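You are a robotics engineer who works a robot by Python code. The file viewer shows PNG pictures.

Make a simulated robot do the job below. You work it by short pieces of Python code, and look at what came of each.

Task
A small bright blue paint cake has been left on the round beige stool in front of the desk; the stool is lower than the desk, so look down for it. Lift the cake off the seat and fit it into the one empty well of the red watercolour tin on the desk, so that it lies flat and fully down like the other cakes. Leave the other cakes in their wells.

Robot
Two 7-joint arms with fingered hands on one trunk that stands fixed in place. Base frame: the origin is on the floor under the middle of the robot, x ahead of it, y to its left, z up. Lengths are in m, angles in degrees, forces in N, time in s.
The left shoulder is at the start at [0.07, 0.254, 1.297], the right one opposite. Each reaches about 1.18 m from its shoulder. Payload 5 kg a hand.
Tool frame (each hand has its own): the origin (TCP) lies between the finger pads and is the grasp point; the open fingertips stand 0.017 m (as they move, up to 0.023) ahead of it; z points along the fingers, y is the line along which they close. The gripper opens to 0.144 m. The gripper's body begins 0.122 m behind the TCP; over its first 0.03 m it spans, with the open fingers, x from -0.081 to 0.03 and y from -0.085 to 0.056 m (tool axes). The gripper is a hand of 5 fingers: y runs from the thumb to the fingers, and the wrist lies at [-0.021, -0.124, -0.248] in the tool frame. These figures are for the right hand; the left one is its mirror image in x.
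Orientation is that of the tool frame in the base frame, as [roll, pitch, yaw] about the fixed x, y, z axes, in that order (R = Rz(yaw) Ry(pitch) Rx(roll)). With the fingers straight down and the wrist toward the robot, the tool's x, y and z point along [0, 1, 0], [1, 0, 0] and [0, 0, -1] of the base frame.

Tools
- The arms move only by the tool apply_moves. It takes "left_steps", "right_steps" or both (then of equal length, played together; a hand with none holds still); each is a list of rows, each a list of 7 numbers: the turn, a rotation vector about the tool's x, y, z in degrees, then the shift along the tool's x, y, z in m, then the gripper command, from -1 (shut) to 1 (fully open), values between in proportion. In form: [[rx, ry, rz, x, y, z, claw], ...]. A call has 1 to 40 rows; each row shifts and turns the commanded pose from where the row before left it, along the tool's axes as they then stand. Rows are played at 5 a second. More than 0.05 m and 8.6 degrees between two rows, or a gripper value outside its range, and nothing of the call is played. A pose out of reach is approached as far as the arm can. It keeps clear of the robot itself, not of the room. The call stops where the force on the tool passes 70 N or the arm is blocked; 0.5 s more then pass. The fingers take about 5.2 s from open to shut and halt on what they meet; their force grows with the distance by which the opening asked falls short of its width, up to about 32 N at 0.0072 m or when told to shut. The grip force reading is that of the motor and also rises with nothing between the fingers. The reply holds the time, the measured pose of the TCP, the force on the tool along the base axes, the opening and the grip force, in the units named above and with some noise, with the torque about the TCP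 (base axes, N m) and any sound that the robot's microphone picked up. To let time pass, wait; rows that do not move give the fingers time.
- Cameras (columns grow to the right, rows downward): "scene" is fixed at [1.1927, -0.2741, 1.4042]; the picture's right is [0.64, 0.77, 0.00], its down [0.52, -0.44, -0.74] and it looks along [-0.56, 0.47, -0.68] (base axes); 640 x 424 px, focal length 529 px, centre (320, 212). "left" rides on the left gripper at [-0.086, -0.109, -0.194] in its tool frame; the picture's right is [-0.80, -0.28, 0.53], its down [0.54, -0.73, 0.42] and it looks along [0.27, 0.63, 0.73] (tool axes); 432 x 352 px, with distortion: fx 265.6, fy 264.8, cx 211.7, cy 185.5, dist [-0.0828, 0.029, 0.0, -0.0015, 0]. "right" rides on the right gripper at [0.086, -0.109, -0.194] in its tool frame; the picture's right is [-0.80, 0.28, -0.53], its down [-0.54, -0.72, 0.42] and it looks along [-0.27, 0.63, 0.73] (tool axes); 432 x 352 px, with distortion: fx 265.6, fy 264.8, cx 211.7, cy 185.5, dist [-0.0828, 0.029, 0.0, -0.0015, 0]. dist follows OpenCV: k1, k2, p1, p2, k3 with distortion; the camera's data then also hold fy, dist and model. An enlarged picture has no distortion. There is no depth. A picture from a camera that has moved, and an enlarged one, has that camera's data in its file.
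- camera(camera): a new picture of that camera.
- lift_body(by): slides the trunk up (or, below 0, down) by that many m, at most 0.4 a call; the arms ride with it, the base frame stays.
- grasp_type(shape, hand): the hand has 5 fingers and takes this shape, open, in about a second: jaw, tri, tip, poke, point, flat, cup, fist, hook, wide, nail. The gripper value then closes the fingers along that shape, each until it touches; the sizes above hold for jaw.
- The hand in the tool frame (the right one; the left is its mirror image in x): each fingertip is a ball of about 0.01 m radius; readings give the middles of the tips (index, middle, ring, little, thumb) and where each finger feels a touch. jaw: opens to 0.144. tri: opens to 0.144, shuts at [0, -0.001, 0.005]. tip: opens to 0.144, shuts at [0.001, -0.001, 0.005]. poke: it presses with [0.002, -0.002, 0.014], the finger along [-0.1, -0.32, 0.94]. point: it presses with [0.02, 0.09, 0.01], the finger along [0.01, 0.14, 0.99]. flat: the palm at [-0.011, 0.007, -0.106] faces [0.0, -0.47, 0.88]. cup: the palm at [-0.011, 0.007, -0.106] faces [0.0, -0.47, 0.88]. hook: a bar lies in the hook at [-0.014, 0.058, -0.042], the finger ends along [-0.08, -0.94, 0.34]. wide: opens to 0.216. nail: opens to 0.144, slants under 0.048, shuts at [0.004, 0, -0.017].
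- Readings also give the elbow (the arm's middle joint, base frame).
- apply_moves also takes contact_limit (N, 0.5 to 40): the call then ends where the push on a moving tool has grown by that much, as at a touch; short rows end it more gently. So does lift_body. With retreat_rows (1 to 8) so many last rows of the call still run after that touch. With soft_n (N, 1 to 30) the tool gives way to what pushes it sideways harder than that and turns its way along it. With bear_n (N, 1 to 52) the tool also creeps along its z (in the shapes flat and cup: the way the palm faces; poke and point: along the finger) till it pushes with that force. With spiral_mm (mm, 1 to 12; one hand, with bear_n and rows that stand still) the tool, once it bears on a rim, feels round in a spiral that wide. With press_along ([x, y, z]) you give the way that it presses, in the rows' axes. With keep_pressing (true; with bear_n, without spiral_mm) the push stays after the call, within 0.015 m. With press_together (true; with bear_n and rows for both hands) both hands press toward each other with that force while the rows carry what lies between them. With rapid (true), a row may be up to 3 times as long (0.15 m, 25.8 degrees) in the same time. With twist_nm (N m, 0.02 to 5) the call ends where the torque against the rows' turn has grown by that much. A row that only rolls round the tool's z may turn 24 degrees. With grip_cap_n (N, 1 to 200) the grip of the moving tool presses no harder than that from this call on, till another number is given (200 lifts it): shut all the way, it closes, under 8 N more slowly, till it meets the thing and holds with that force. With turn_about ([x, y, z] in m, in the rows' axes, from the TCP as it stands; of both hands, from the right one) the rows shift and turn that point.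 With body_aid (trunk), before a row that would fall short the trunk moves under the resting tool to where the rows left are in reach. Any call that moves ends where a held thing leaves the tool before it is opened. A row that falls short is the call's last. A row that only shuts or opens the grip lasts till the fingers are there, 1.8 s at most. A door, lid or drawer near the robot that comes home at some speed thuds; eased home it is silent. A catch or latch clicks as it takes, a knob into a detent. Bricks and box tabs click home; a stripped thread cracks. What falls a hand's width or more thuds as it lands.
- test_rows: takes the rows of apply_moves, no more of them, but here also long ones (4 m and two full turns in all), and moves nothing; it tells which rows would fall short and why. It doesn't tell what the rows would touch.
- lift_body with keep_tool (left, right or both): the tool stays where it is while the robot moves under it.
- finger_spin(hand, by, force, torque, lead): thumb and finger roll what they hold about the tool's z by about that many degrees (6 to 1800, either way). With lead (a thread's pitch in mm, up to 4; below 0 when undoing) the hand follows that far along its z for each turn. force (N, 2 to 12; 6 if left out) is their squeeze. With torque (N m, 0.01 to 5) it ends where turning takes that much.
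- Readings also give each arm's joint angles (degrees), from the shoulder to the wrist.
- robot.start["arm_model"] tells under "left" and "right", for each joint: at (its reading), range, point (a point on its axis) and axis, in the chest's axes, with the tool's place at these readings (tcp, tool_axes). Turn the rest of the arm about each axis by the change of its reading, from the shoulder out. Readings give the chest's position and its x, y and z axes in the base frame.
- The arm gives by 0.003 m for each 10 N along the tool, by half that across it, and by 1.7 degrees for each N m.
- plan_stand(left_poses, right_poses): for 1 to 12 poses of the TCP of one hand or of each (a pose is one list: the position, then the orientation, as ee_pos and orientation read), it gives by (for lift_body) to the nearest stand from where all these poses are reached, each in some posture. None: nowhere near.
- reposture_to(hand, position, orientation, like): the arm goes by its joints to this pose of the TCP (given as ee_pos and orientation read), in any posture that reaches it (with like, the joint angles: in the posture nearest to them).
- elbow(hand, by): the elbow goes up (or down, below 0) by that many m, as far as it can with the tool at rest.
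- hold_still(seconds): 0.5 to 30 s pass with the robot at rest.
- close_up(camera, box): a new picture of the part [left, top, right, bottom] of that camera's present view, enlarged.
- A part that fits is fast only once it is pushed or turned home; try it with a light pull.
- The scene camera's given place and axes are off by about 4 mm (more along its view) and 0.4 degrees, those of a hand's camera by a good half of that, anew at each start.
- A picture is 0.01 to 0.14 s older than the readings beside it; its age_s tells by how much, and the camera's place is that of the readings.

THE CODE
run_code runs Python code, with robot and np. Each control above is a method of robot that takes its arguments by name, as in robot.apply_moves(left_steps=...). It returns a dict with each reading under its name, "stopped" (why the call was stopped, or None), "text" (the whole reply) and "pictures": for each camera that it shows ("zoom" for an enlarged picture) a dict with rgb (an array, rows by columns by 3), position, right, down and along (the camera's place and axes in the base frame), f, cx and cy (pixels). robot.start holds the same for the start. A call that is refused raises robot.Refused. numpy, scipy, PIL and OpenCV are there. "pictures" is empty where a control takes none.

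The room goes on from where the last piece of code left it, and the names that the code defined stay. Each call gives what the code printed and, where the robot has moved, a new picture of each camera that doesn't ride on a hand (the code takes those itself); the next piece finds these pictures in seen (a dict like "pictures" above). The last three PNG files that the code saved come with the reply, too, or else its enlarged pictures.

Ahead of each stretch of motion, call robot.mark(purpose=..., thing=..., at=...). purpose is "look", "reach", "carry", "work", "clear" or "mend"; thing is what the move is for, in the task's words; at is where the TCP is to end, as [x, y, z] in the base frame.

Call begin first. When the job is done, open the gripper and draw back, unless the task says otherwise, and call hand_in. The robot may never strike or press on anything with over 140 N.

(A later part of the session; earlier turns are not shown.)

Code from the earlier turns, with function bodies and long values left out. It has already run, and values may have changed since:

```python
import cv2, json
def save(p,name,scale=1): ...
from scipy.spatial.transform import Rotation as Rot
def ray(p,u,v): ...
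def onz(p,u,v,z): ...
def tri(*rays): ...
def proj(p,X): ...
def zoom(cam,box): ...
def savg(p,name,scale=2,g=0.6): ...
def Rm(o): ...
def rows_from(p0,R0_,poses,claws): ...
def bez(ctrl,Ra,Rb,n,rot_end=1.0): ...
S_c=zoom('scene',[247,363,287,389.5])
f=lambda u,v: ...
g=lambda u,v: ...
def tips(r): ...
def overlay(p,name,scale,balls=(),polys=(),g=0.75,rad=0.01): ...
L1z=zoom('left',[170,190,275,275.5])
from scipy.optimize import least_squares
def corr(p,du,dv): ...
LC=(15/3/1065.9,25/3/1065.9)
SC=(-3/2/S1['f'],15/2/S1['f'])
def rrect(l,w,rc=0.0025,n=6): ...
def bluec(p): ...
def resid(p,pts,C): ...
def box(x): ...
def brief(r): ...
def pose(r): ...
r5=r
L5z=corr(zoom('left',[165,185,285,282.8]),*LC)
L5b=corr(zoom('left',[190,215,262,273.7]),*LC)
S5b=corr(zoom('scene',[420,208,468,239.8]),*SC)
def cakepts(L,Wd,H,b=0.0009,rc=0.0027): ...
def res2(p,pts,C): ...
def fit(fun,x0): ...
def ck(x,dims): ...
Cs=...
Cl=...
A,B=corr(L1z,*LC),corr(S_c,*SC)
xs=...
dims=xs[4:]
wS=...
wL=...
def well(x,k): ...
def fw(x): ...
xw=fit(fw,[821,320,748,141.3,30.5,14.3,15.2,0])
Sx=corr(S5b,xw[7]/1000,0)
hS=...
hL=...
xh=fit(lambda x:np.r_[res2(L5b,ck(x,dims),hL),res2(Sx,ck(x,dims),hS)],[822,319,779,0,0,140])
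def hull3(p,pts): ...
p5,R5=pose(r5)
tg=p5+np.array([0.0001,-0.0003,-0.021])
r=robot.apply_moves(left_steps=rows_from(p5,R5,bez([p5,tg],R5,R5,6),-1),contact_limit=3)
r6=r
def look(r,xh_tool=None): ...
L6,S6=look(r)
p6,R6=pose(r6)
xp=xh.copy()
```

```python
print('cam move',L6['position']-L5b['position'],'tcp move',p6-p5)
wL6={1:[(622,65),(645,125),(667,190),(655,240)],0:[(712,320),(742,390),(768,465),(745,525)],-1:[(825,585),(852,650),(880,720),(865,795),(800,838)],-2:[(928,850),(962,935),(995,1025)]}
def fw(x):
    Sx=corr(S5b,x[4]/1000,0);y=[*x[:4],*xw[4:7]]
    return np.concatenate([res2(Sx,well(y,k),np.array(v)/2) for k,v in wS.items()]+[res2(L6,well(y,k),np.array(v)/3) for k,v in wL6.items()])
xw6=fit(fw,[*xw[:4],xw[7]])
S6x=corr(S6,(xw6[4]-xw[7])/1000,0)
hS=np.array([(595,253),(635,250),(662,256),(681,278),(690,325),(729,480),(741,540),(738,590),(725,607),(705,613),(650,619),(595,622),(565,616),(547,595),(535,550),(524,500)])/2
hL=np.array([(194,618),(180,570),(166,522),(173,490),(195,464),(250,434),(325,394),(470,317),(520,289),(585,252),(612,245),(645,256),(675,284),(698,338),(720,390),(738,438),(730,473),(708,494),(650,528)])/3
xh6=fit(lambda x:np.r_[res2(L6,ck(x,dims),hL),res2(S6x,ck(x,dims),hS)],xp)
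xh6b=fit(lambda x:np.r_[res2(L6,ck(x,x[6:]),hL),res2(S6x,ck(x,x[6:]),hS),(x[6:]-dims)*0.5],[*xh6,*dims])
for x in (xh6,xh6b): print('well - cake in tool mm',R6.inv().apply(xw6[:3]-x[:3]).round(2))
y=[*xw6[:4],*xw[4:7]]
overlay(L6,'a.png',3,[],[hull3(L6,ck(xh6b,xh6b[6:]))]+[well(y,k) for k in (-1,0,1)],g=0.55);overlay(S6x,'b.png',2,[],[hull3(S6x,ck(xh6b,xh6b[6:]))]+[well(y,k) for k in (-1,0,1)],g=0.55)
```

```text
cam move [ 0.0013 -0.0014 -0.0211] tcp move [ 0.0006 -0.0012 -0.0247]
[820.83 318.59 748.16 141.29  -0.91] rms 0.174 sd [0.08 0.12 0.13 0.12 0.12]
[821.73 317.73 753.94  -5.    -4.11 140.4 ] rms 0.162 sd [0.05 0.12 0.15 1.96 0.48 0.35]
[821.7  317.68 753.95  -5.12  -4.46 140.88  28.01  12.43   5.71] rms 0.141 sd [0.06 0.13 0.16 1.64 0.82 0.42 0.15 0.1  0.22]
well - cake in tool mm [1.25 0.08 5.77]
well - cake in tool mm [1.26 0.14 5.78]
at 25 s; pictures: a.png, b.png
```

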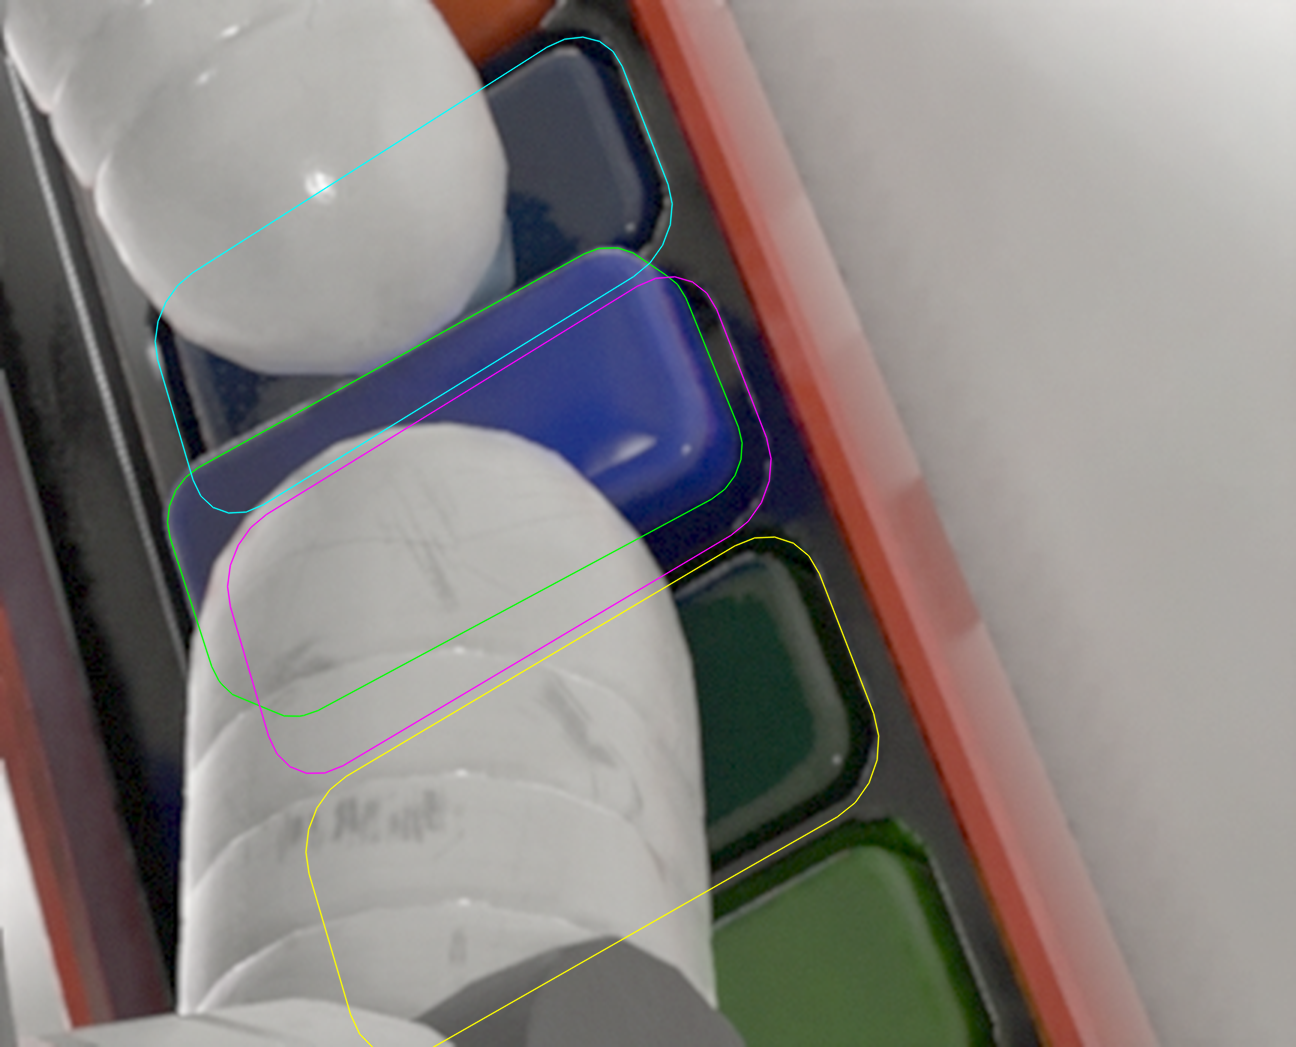

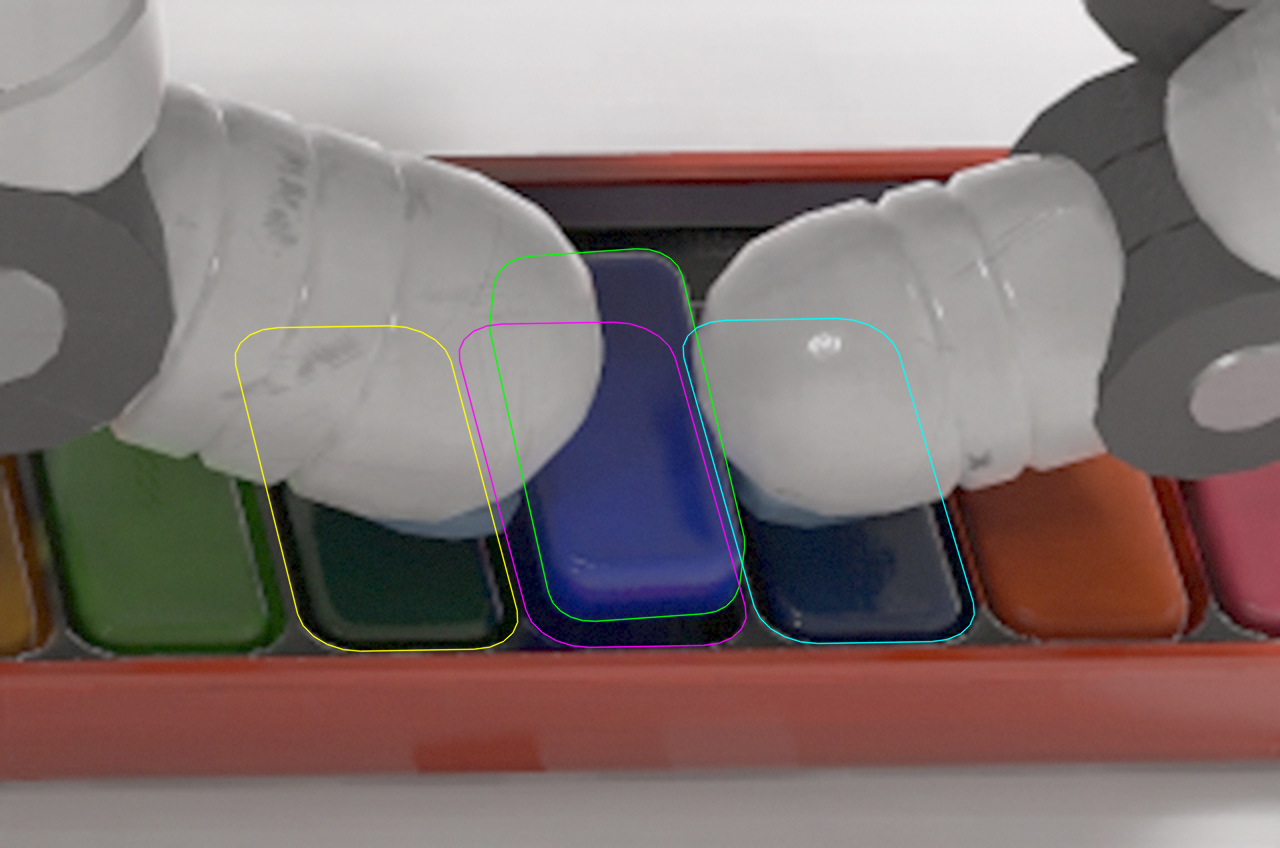

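```python
rows=[[0,0,0,0.0008,0,0.0003,-1],[0,0,0,0.0004,0,0.0007,-1]]+[[0,0,0,0,0,0.0008,-1]]*8
r=robot.apply_moves(left_steps=rows,contact_limit=2); brief(r); r7=r
L7,S7=look(r);S7=corr(S7,(xw6[4]-xw[7])/1000,0)
print('cam move',R6.inv().apply(L7['position']-L6['position']))
xt=np.array([*xw6[:2],xw6[2]+1.0,*xh6b[3:6]])
overlay(L7,'a.png',3,[],[well(y,0)],g=0.55);overlay(S7,'b.png',2,[],[well(y,0)],g=0.55)
```

```text
time_s: 26.9
left_ee_pos: [0.8188, 0.3239, 0.7424]
left_orientation: [179.7, 0.0, 141.2]
left_contact_force: [-0.2, -0.2, 0.2]
left_wrist_torque: [0.03, -0.02, 0.02]
left_finger_gap: 0.0061
left_grip_force: 5.5
left_shape: nail
left_fingertips: [[-0.0049, 0.0121, -0.0164], [0.012, -0.0036, -0.0809], [0.0352, -0.0071, -0.0911], [0.0514, -0.0075, -0.0976], [-0.0015, -0.0161, -0.018]]
left_touch: [[0.0006, 0.0051, -0.007], -, -, -, [0.0, -0.0081, -0.007]]
left_joint angles: [27.1, 13.3, -18.1, 84.3, -13.7, -90.0, 63.1]
left_elbow: [0.3079, 0.3492, 0.9074]
left joints allow a turn about the tool's z of: [170.0, -100.0]
trunk travel left (down, up): [-0.395, 0.545]
chest position: [0.0082, -0.0003, 1.2975]
stopped in row 8 (left hand): the force on the tool changed by as much as was asked; the commanded pose now lies on the row's line, as far along as the tool got
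cam move [ 0.00230422 -0.00020409  0.00509499]
at 27 s; pictures: scene, a.png, b.png
```

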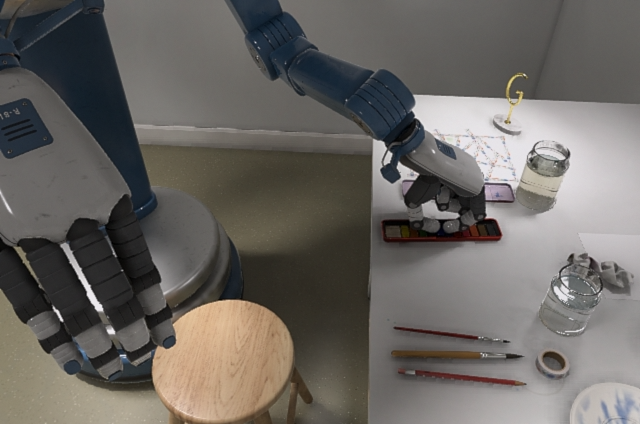

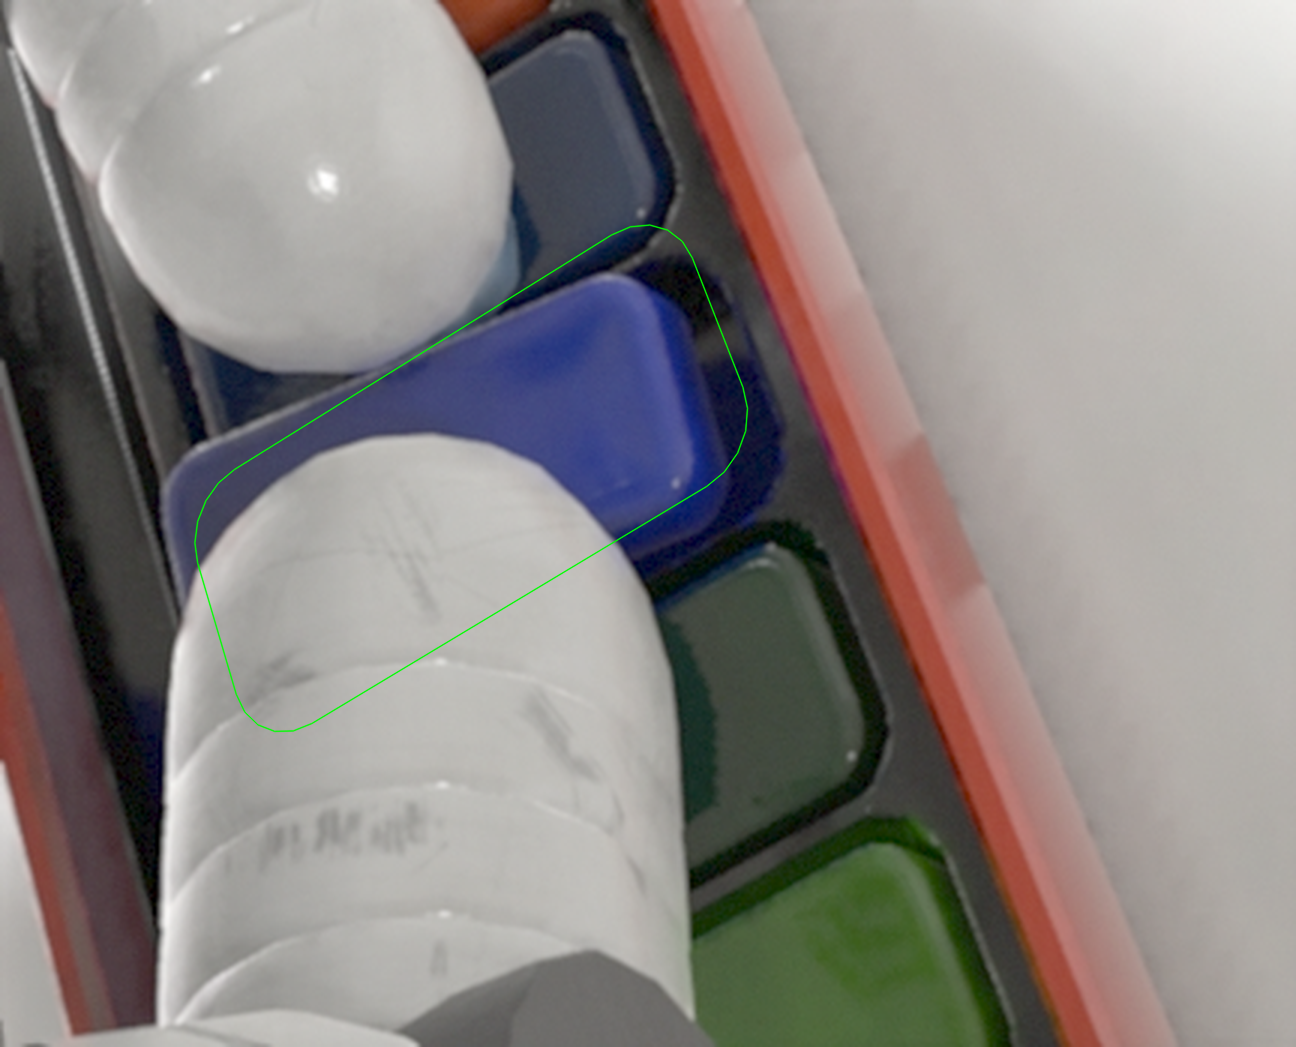

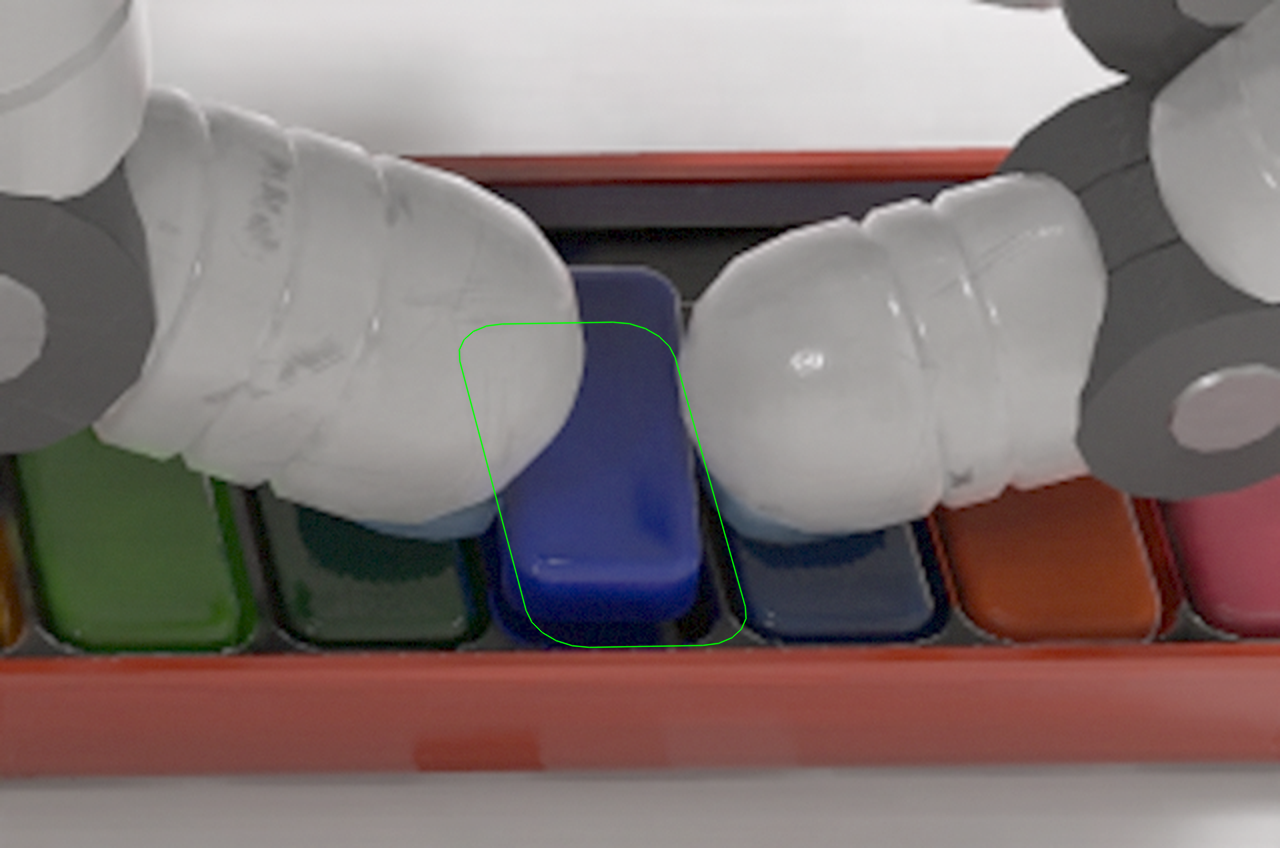

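```python
wS7={-2:[(28,625),(130,654),(240,640),(257,610)],-1:[(275,625),(300,646),(400,648),(470,635),(490,600)],0:[(700,638),(721,612)],1:[(735,620),(770,642),(860,643),(930,632),(949,600)],2:[(965,615),(1000,638),(1080,641),(1160,625),(1178,595)]}
wL7={1:[(628,40),(652,105),(676,175),(665,222),(600,265)],0:[(728,305),(755,370),(781,440),(765,505)],-1:[(833,570),(860,640),(887,715),(872,785),(800,833)],-2:[(942,850),(978,940),(1010,1025)]}
def fw(x):
    Sx=corr(S7,x[4]/1000,0);y=[*x[:4],*xw[4:7]]
    return np.concatenate([res2(Sx,well(y,k),np.array(v)/2) for k,v in wS7.items()]+[res2(L7,well(y,k),np.array(v)/3) for k,v in wL7.items()])
xw7=fit(fw,[*xw6[:4],0])
S7x=corr(S7,xw7[4]/1000,0)
hS=np.array([(580,266),(625,266),(652,269),(672,285),(680,315),(693,460),(699,530),(698,575),(690,605),(670,617),(620,619),(560,619),(532,610),(520,580),(508,540),(503,500)])/2
hL=np.array([(183,608),(172,560),(163,510),(170,472),(195,446),(260,418),(335,384),(470,326),(520,303),(585,277),(612,273),(648,286),(680,312),(700,365),(718,420),(730,470),(720,510),(695,535),(645,560)])/3
xh7=fit(lambda x:np.r_[res2(L7,ck(x,dims),hL),res2(S7x,ck(x,dims),hS)],xh6)
xh7b=fit(lambda x:np.r_[res2(L7,ck(x,x[6:]),hL),res2(S7x,ck(x,x[6:]),hS),(x[6:]-dims)*0.5],[*xh7,*dims])
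for x in (xh7,xh7b): print('well - cake in tool mm',R6.inv().apply(xw7[:3]-x[:3]).round(2))
y=[*xw7[:4],*xw[4:7]]
def bottom(x): return Rot.from_euler('xyz',x[3:6],degrees=True).apply(rrect(0.028,0.0123)-[0,0,0.0027])+np.array(x[:3])/1000
overlay(L7,'a.png',3,[],[hull3(L7,ck(xh7b,xh7b[6:])),bottom(xh7b),well(y,0)],g=0.55);overlay(S7x,'b.png',2,[],[hull3(S7x,ck(xh7b,xh7b[6:])),bottom(xh7b),well(y,0)],g=0.55)
print((Rm([180,0,xw7[3]]).inv().apply(bottom(xh7b)-xw7[:3]/1000)*1000)[[0,5,6,11,12,17,18,23]].round(1))
overlay(zoom('scene',[370,170,530,276]),'c.png',2)
```

```text
[8.2011e+02 3.1511e+02 7.5000e+02 1.4108e+02 7.4000e-01] rms 0.231 sd [0.11 0.16 0.19 0.17 0.15]
[ 8.1974e+02  3.1720e+02  7.5169e+02 -9.5000e+00 -3.6000e-01  1.3337e+02] rms 0.294 sd [0.1  0.21 0.25 2.36 0.67 0.59]
[819.89 316.92 752.05  -7.62  -3.32 134.26  27.56  12.08   5.45] rms 0.263 sd [0.11 0.22 0.27 2.87 1.59 0.73 0.3  0.16 0.43]
well - cake in tool mm [-1.6  -1.41  1.69]
well - cake in tool mm [-1.3  -1.28  2.05]
[[ 15.8  -0.3   0.3]
 [ 13.6  -3.    0.8]
 [ -9.2  -5.8   2.1]
 [-12.   -3.6   1.9]
 [-12.9   3.6   1. ]
 [-10.8   6.3   0.5]
 [ 12.    9.1  -0.9]
 [ 14.8   6.9  -0.7]]
at 27 s; pictures: a.png, b.png, c.png
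```

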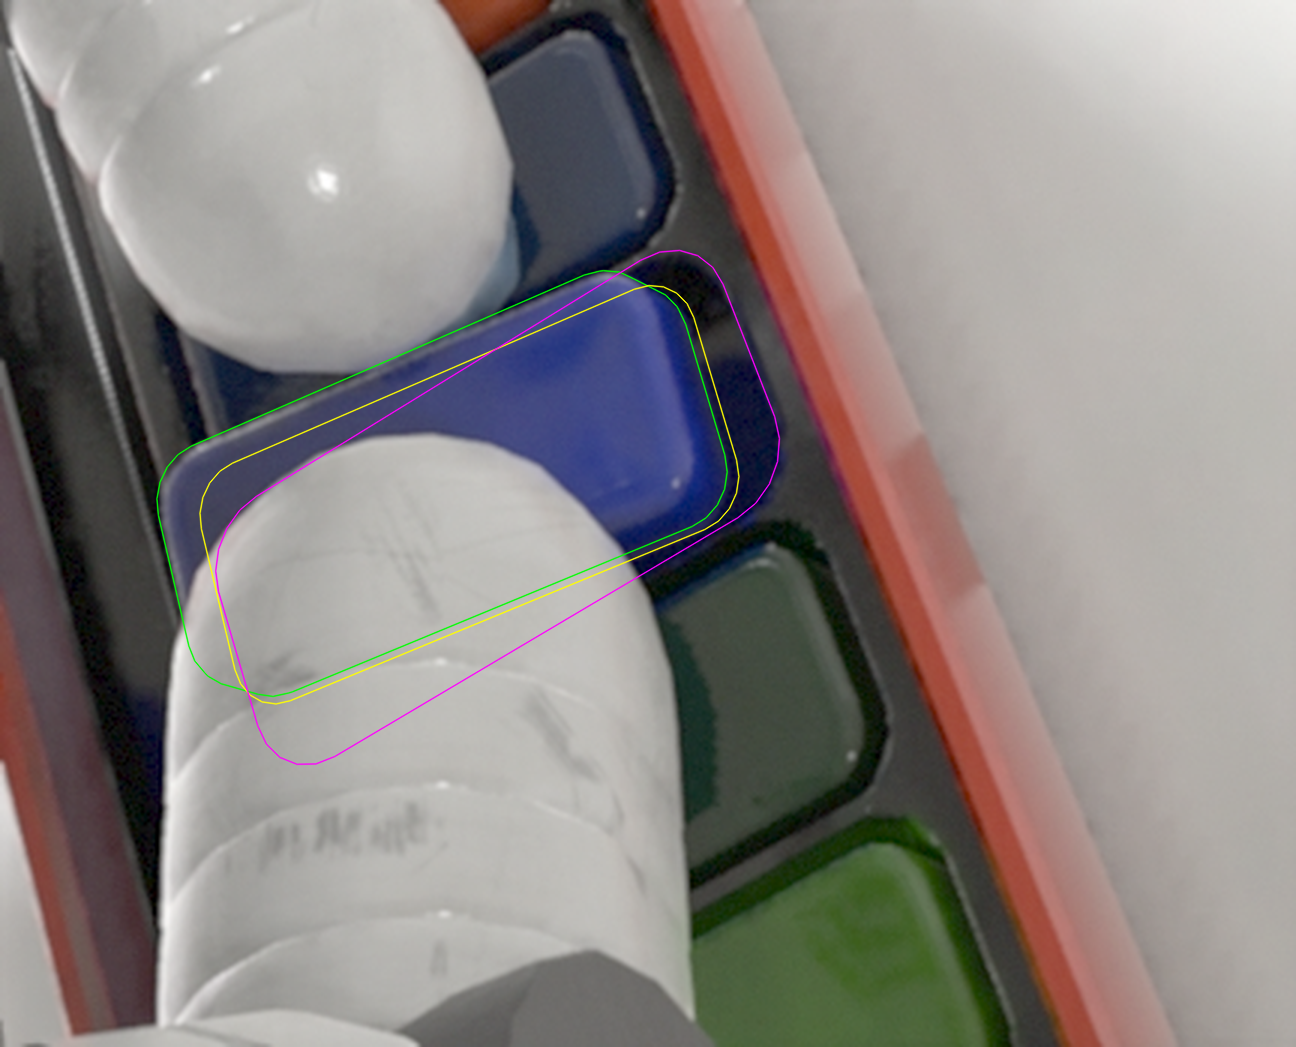

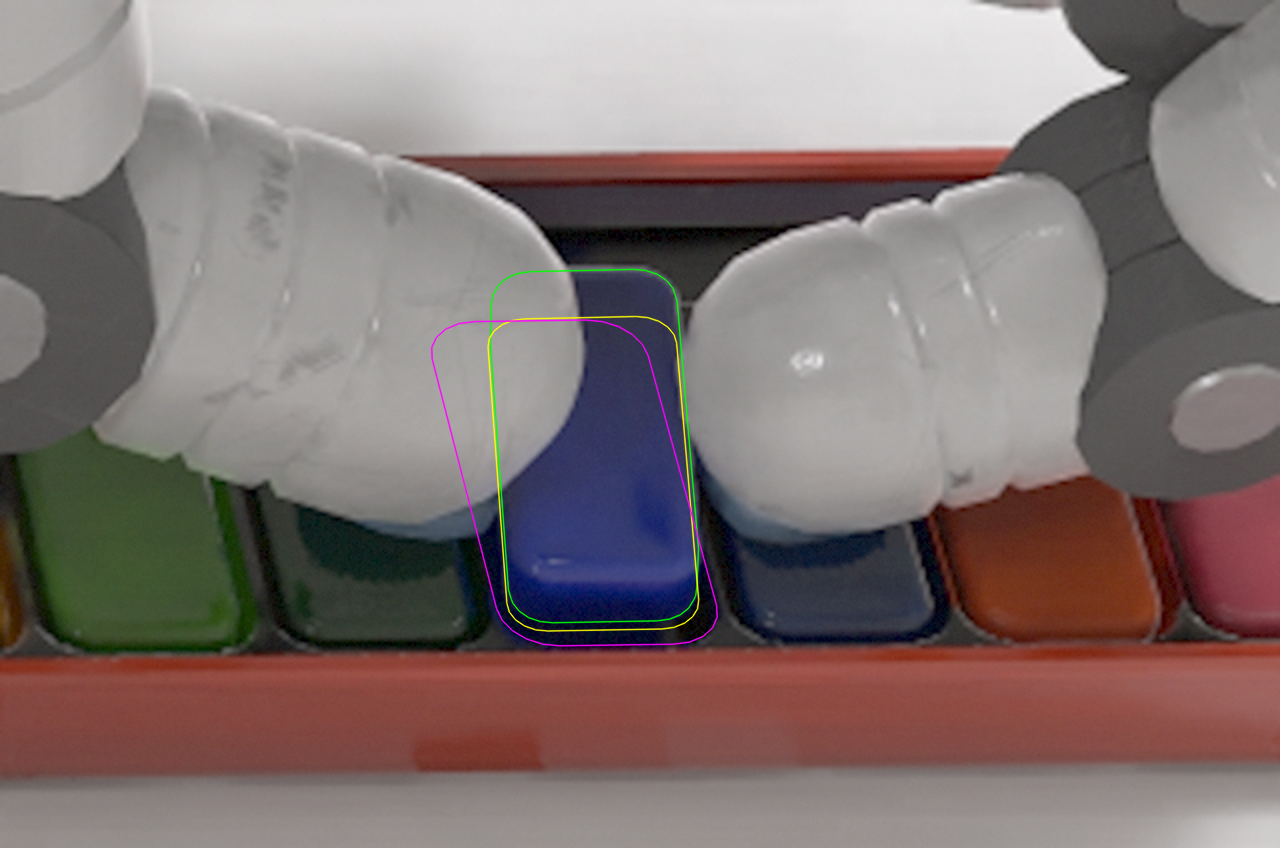

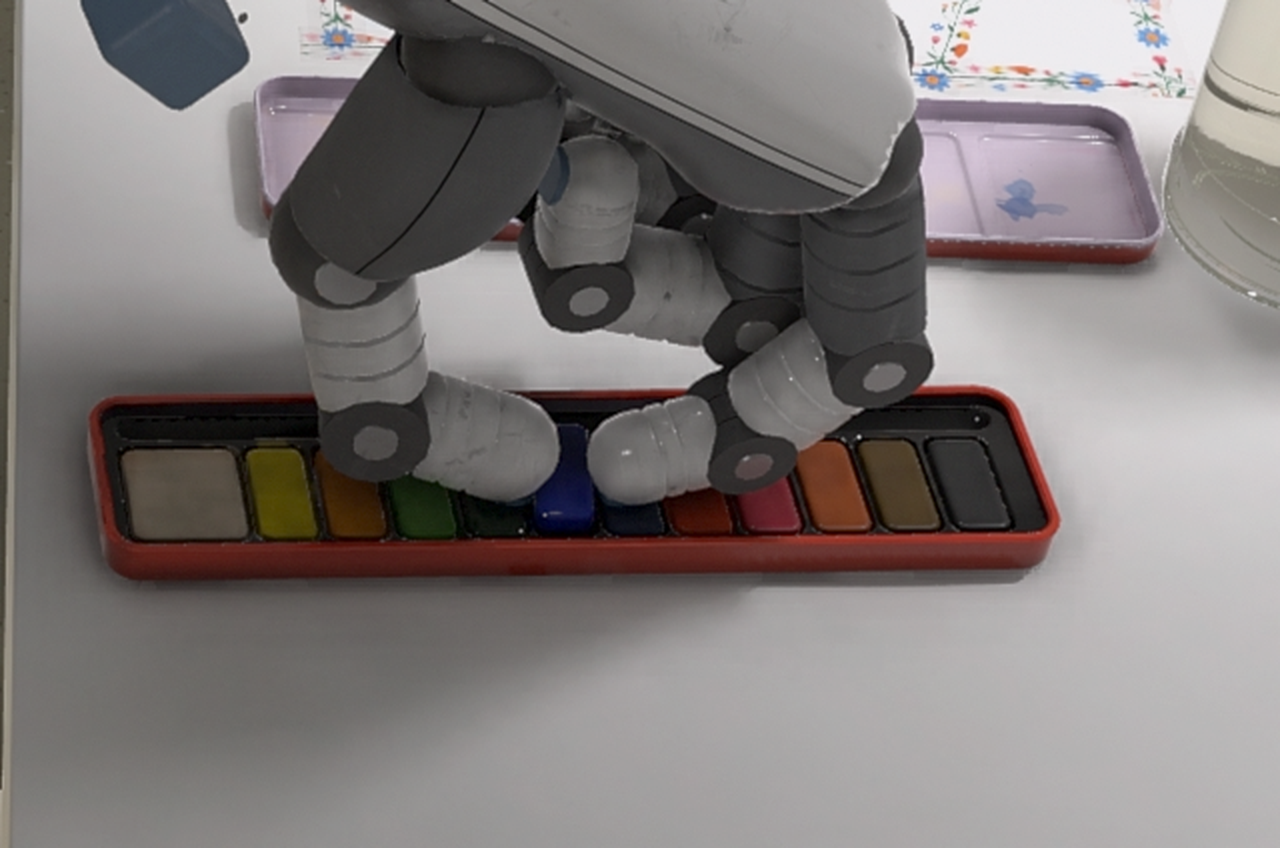

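```python
c=np.array([-0.003,-0.002,-0.007])
def smallmove(dx,dy,dz,dyaw,prof):
    out=[]
    for fz,f in prof:
        Q=Rot.from_euler('z',-dyaw*f,degrees=True)
        out.append((c+np.array([dx*f,dy*f,dz*fz])-Q.apply(c),Q))
    return out
rows=rows_from(np.zeros(3),Rot.identity(),smallmove(-0.0011,-0.0012,-0.0012,6.8,[(0.7,0.05),(1,0.3),(1,0.6),(1,0.85),(1,1)]),-1)
r=robot.apply_moves(left_steps=rows); brief(r); r8=r
L8,S8=look(r);S8=corr(S8,(xw6[4]-xw[7])/1000,0)
overlay(L8,'a.png',3,g=0.55);overlay(S8,'b.png',2,g=0.55)
```

```text
time_s: 28.2
left_ee_pos: [0.8187, 0.3206, 0.7443]
left_orientation: [179.7, 0.3, 148.4]
left_contact_force: [0.2, -0.4, -0.2]
left_wrist_torque: [0.03, -0.03, -0.01]
left_finger_gap: 0.0061
left_grip_force: 4.9
left_shape: nail
left_fingertips: [[-0.0049, 0.0121, -0.0164], [0.012, -0.0036, -0.0809], [0.0352, -0.0071, -0.0911], [0.0514, -0.0075, -0.0976], [-0.0015, -0.0161, -0.018]]
left_touch: [[0.0013, 0.0045, -0.0071], -, -, -, [0.0004, -0.0075, -0.007]]
left_joint angles: [29.1, 13.5, -20.8, 82.4, -14.1, -94.2, 70.8]
left_elbow: [0.3224, 0.3509, 0.9131]
left joints allow a turn about the tool's z of: [180.0, -90.0]
trunk travel left (down, up): [-0.395, 0.545]
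chest position: [0.0084, -0.0002, 1.2975]
at 28 s; pictures: scene, a.png, b.png
```

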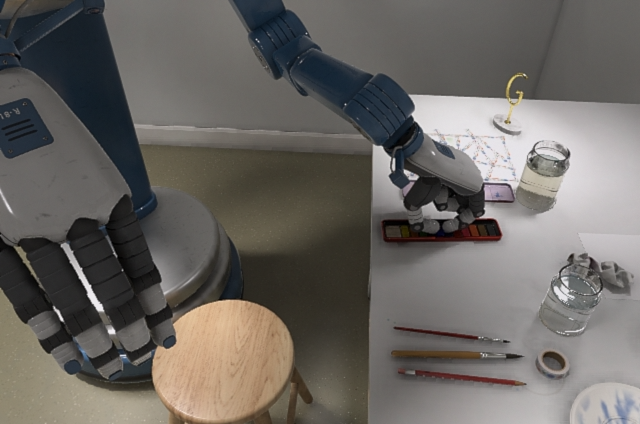

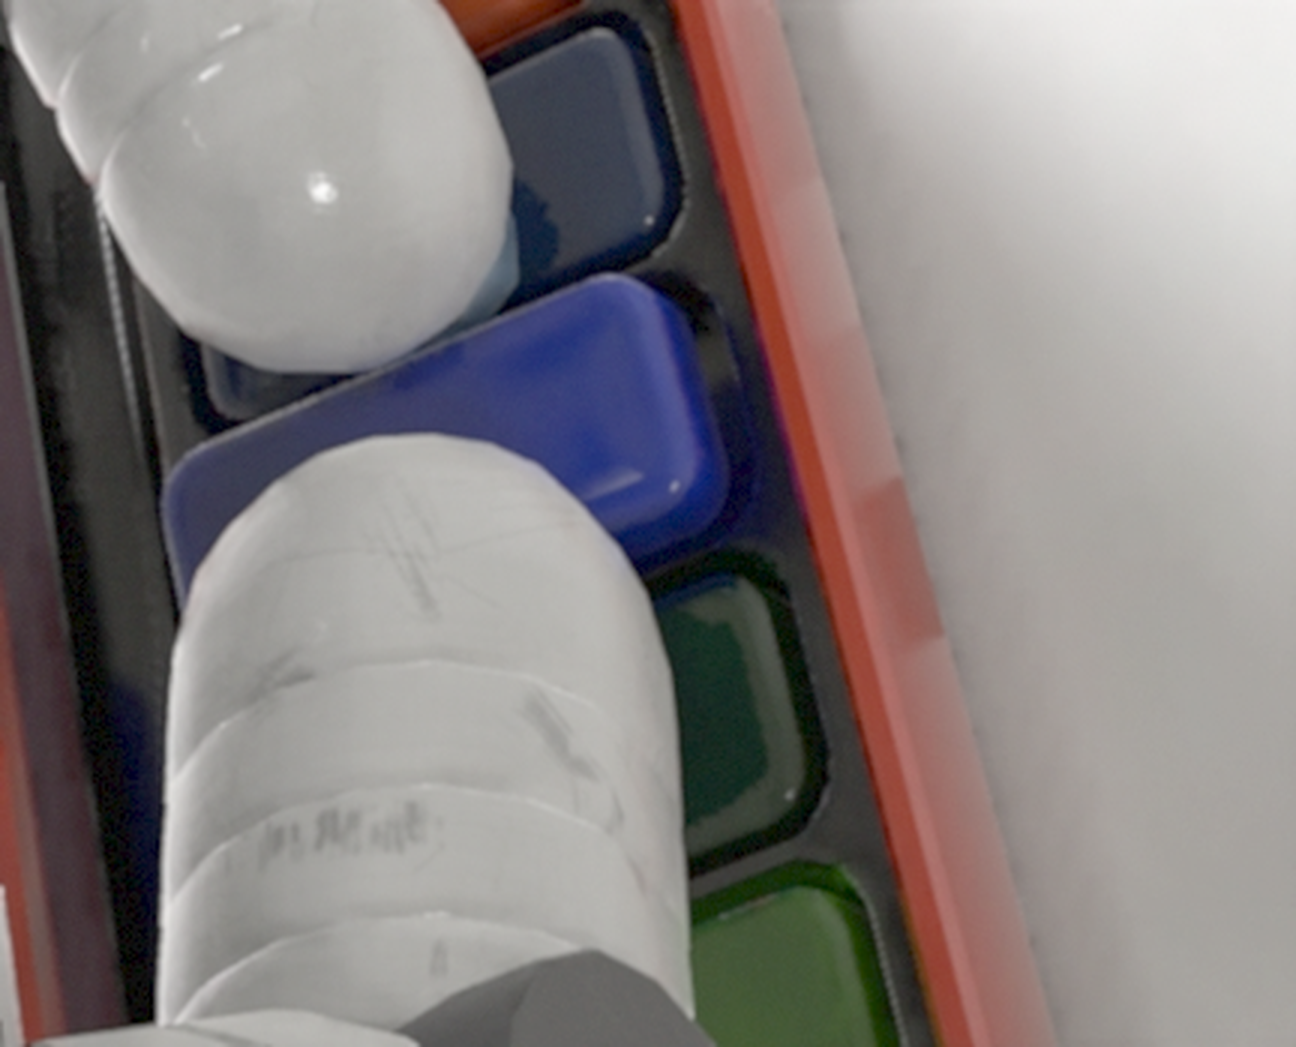

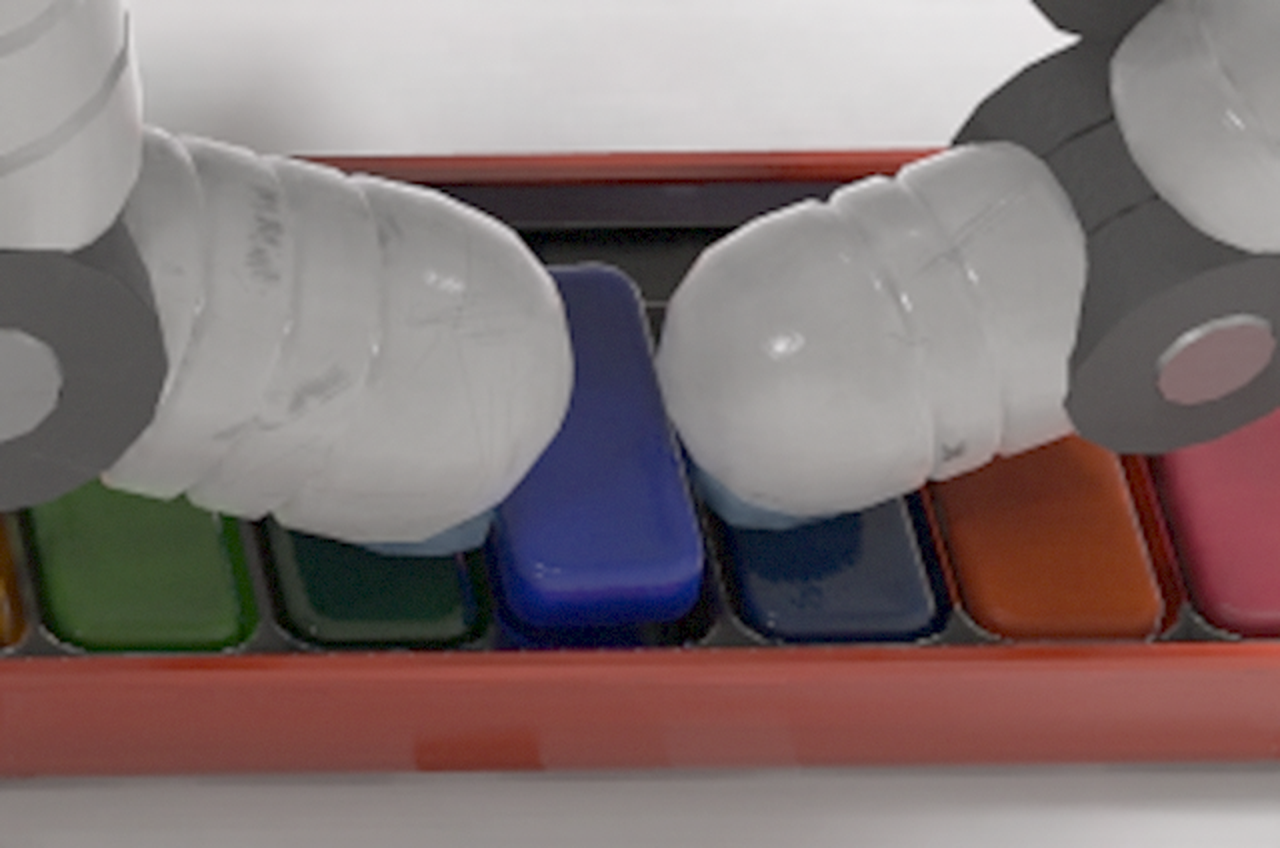

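```python
wL8={1:[(648,40),(668,110),(685,180),(675,225),(600,270)],0:[(725,320),(742,390),(757,460),(742,520)],-1:[(792,600),(811,675),(830,755),(815,820),(745,860)],-2:[(865,900),(884,970),(900,1035)]}
def fw(x):
    Sx=corr(S8,x[4]/1000,0);y=[*x[:4],*xw[4:7]]
    return np.concatenate([res2(Sx,well(y,k),(np.array(v)+[1,0])/2) for k,v in wS7.items()]+[res2(L8,well(y,k),np.array(v)/3) for k,v in wL8.items()])
xw8=fit(fw,[*xw7[:4],0])
S8x=corr(S8,xw8[4]/1000,0)
hS=np.array([(555,266),(592,262),(618,269),(637,288),(650,335),(680,450),(697,520),(703,560),(697,600),(680,616),(620,622),(560,626),(530,621),(510,598),(498,560),(493,530)])/2
xh8=fit(lambda x:np.r_[res2(L8,ck(x,dims),hL),res2(S8x,ck(x,dims),hS)],xh6)
xh8b=fit(lambda x:np.r_[res2(L8,ck(x,x[6:]),hL),res2(S8x,ck(x,x[6:]),hS),(x[6:]-dims)*0.5],[*xh8,*dims])
for x in (xh8,xh8b): print('well - cake in well axes mm',R6.inv().apply(xw8[:3]-x[:3]).round(2))
y=[*xw8[:4],*xw[4:7]]
overlay(L8,'a.png',3,[],[hull3(L8,ck(xh8b,xh8b[6:])),bottom(xh8b),well(y,0)],g=0.55);overlay(S8x,'b.png',2,[],[hull3(S8x,ck(xh8b,xh8b[6:])),bottom(xh8b),well(y,0)],g=0.55)
print((Rm([180,0,xw8[3]]).inv().apply(bottom(xh8b)-xw8[:3]/1000)*1000)[[0,5,6,11,12,17,18,23]].round(1))
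```

```text
[ 8.1983e+02  3.1819e+02  7.4779e+02  1.4120e+02 -7.7000e-01] rms 0.267 sd [0.13 0.2  0.24 0.19 0.18]
[819.45 317.93 751.06  -4.02  -2.55 140.71] rms 0.141 sd [0.05 0.12 0.16 1.66 0.39 0.29]
[819.39 317.91 751.03  -4.86  -2.57 141.14  28.1   12.5    5.65] rms 0.112 sd [0.05 0.12 0.14 1.4  0.69 0.34 0.14 0.07 0.17]
well - cake in well axes mm [-0.13  0.42  3.27]
well - cake in well axes mm [-0.16  0.48  3.24]
[[ 14.3  -3.9  -0.9]
 [ 11.8  -6.4  -0.5]
 [-11.2  -6.4   0.5]
 [-13.7  -3.9   0.4]
 [-13.7   3.4  -0.2]
 [-11.2   5.9  -0.6]
 [ 11.7   5.9  -1.6]
 [ 14.3   3.4  -1.5]]
at 28 s; pictures: a.png, b.png
```

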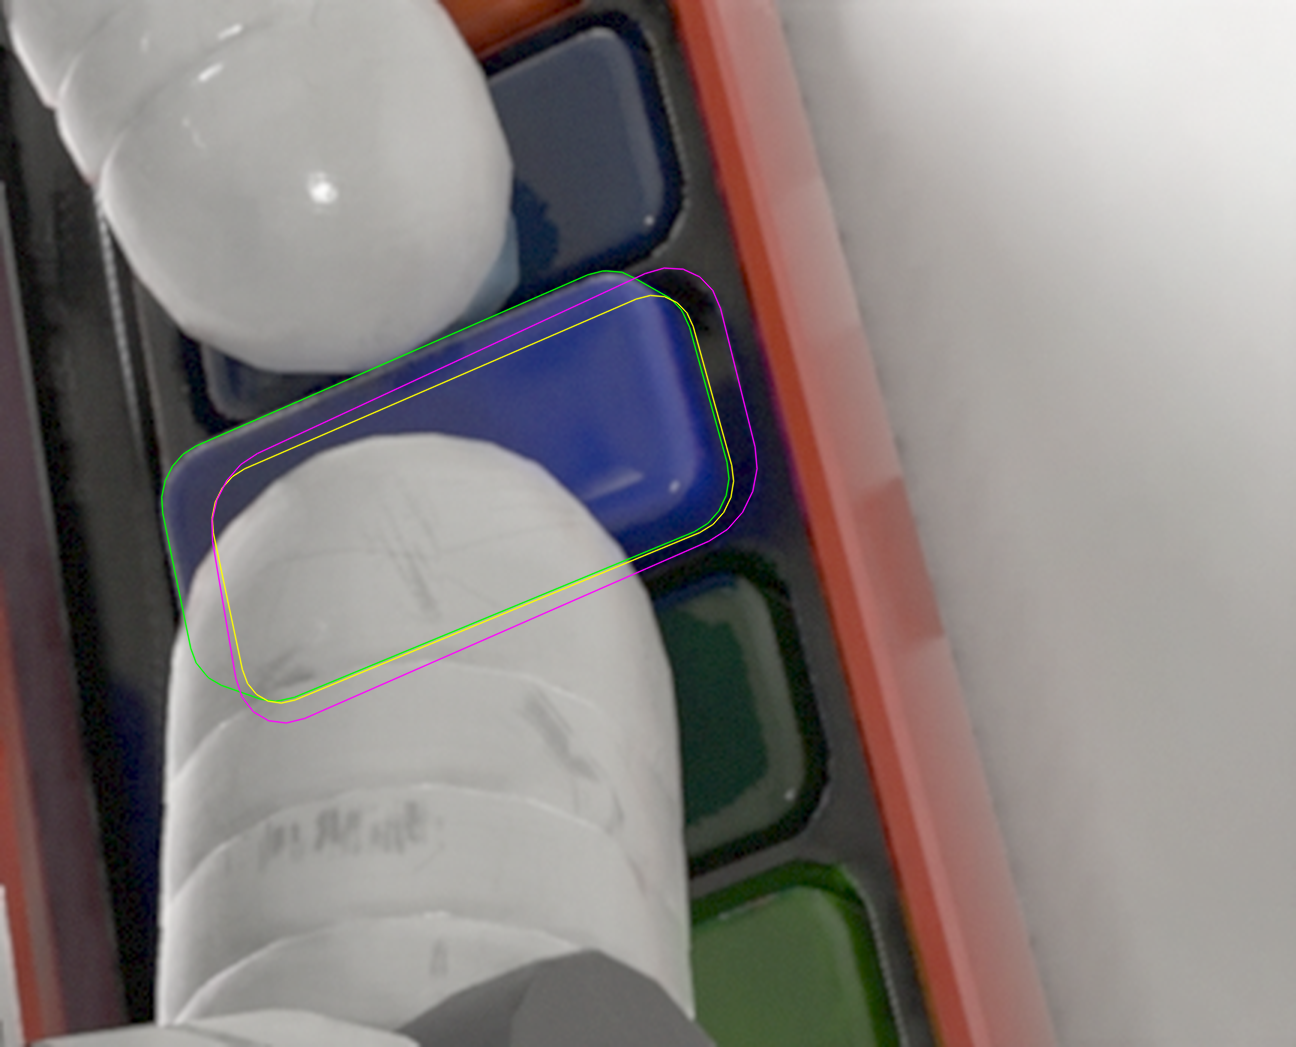

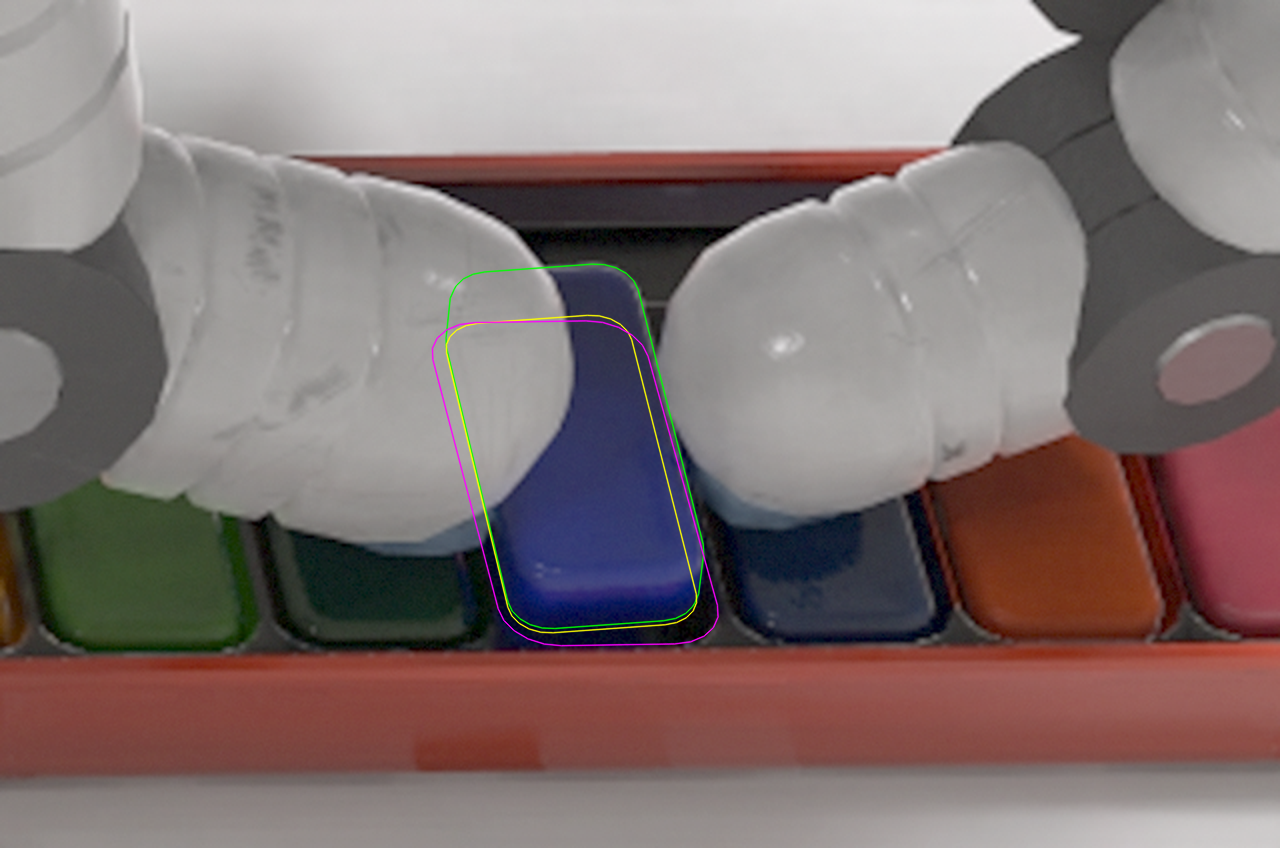

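```python
r=robot.apply_moves(left_steps=[[0,0,0,0,0,0,-0.8]]*2); brief(r); r9=r
L9,S9=look(r)
overlay(L9,'a.png',3,g=0.55);overlay(S9,'b.png',2,g=0.55)
```

```text
time_s: 29.7
left_ee_pos: [0.8184, 0.321, 0.744]
left_orientation: [179.9, 0.2, 148.0]
left_contact_force: [-0.2, 0.9, -0.6]
left_mean force: [-0.04, 0.09, -0.1]
left_wrist_torque: [-0.02, 0.0, 0.0]
left_finger_gap: 0.0151
left_grip_force: 0.1
left_shape: nail
left_fingertips: [[-0.0044, 0.0177, -0.016], [0.013, -0.0055, -0.0689], [0.0346, -0.0079, -0.0811], [0.0521, -0.0107, -0.0891], [-0.0033, -0.0199, -0.0182]]
left_joint angles: [29.1, 13.6, -20.8, 82.4, -13.8, -94.2, 70.7]
left_elbow: [0.3203, 0.3514, 0.912]
left joints allow a turn about the tool's z of: [180.0, -90.0]
trunk travel left (down, up): [-0.395, 0.545]
chest position: [0.0084, -0.0003, 1.2977]
at 30 s; pictures: scene, a.png, b.png
```

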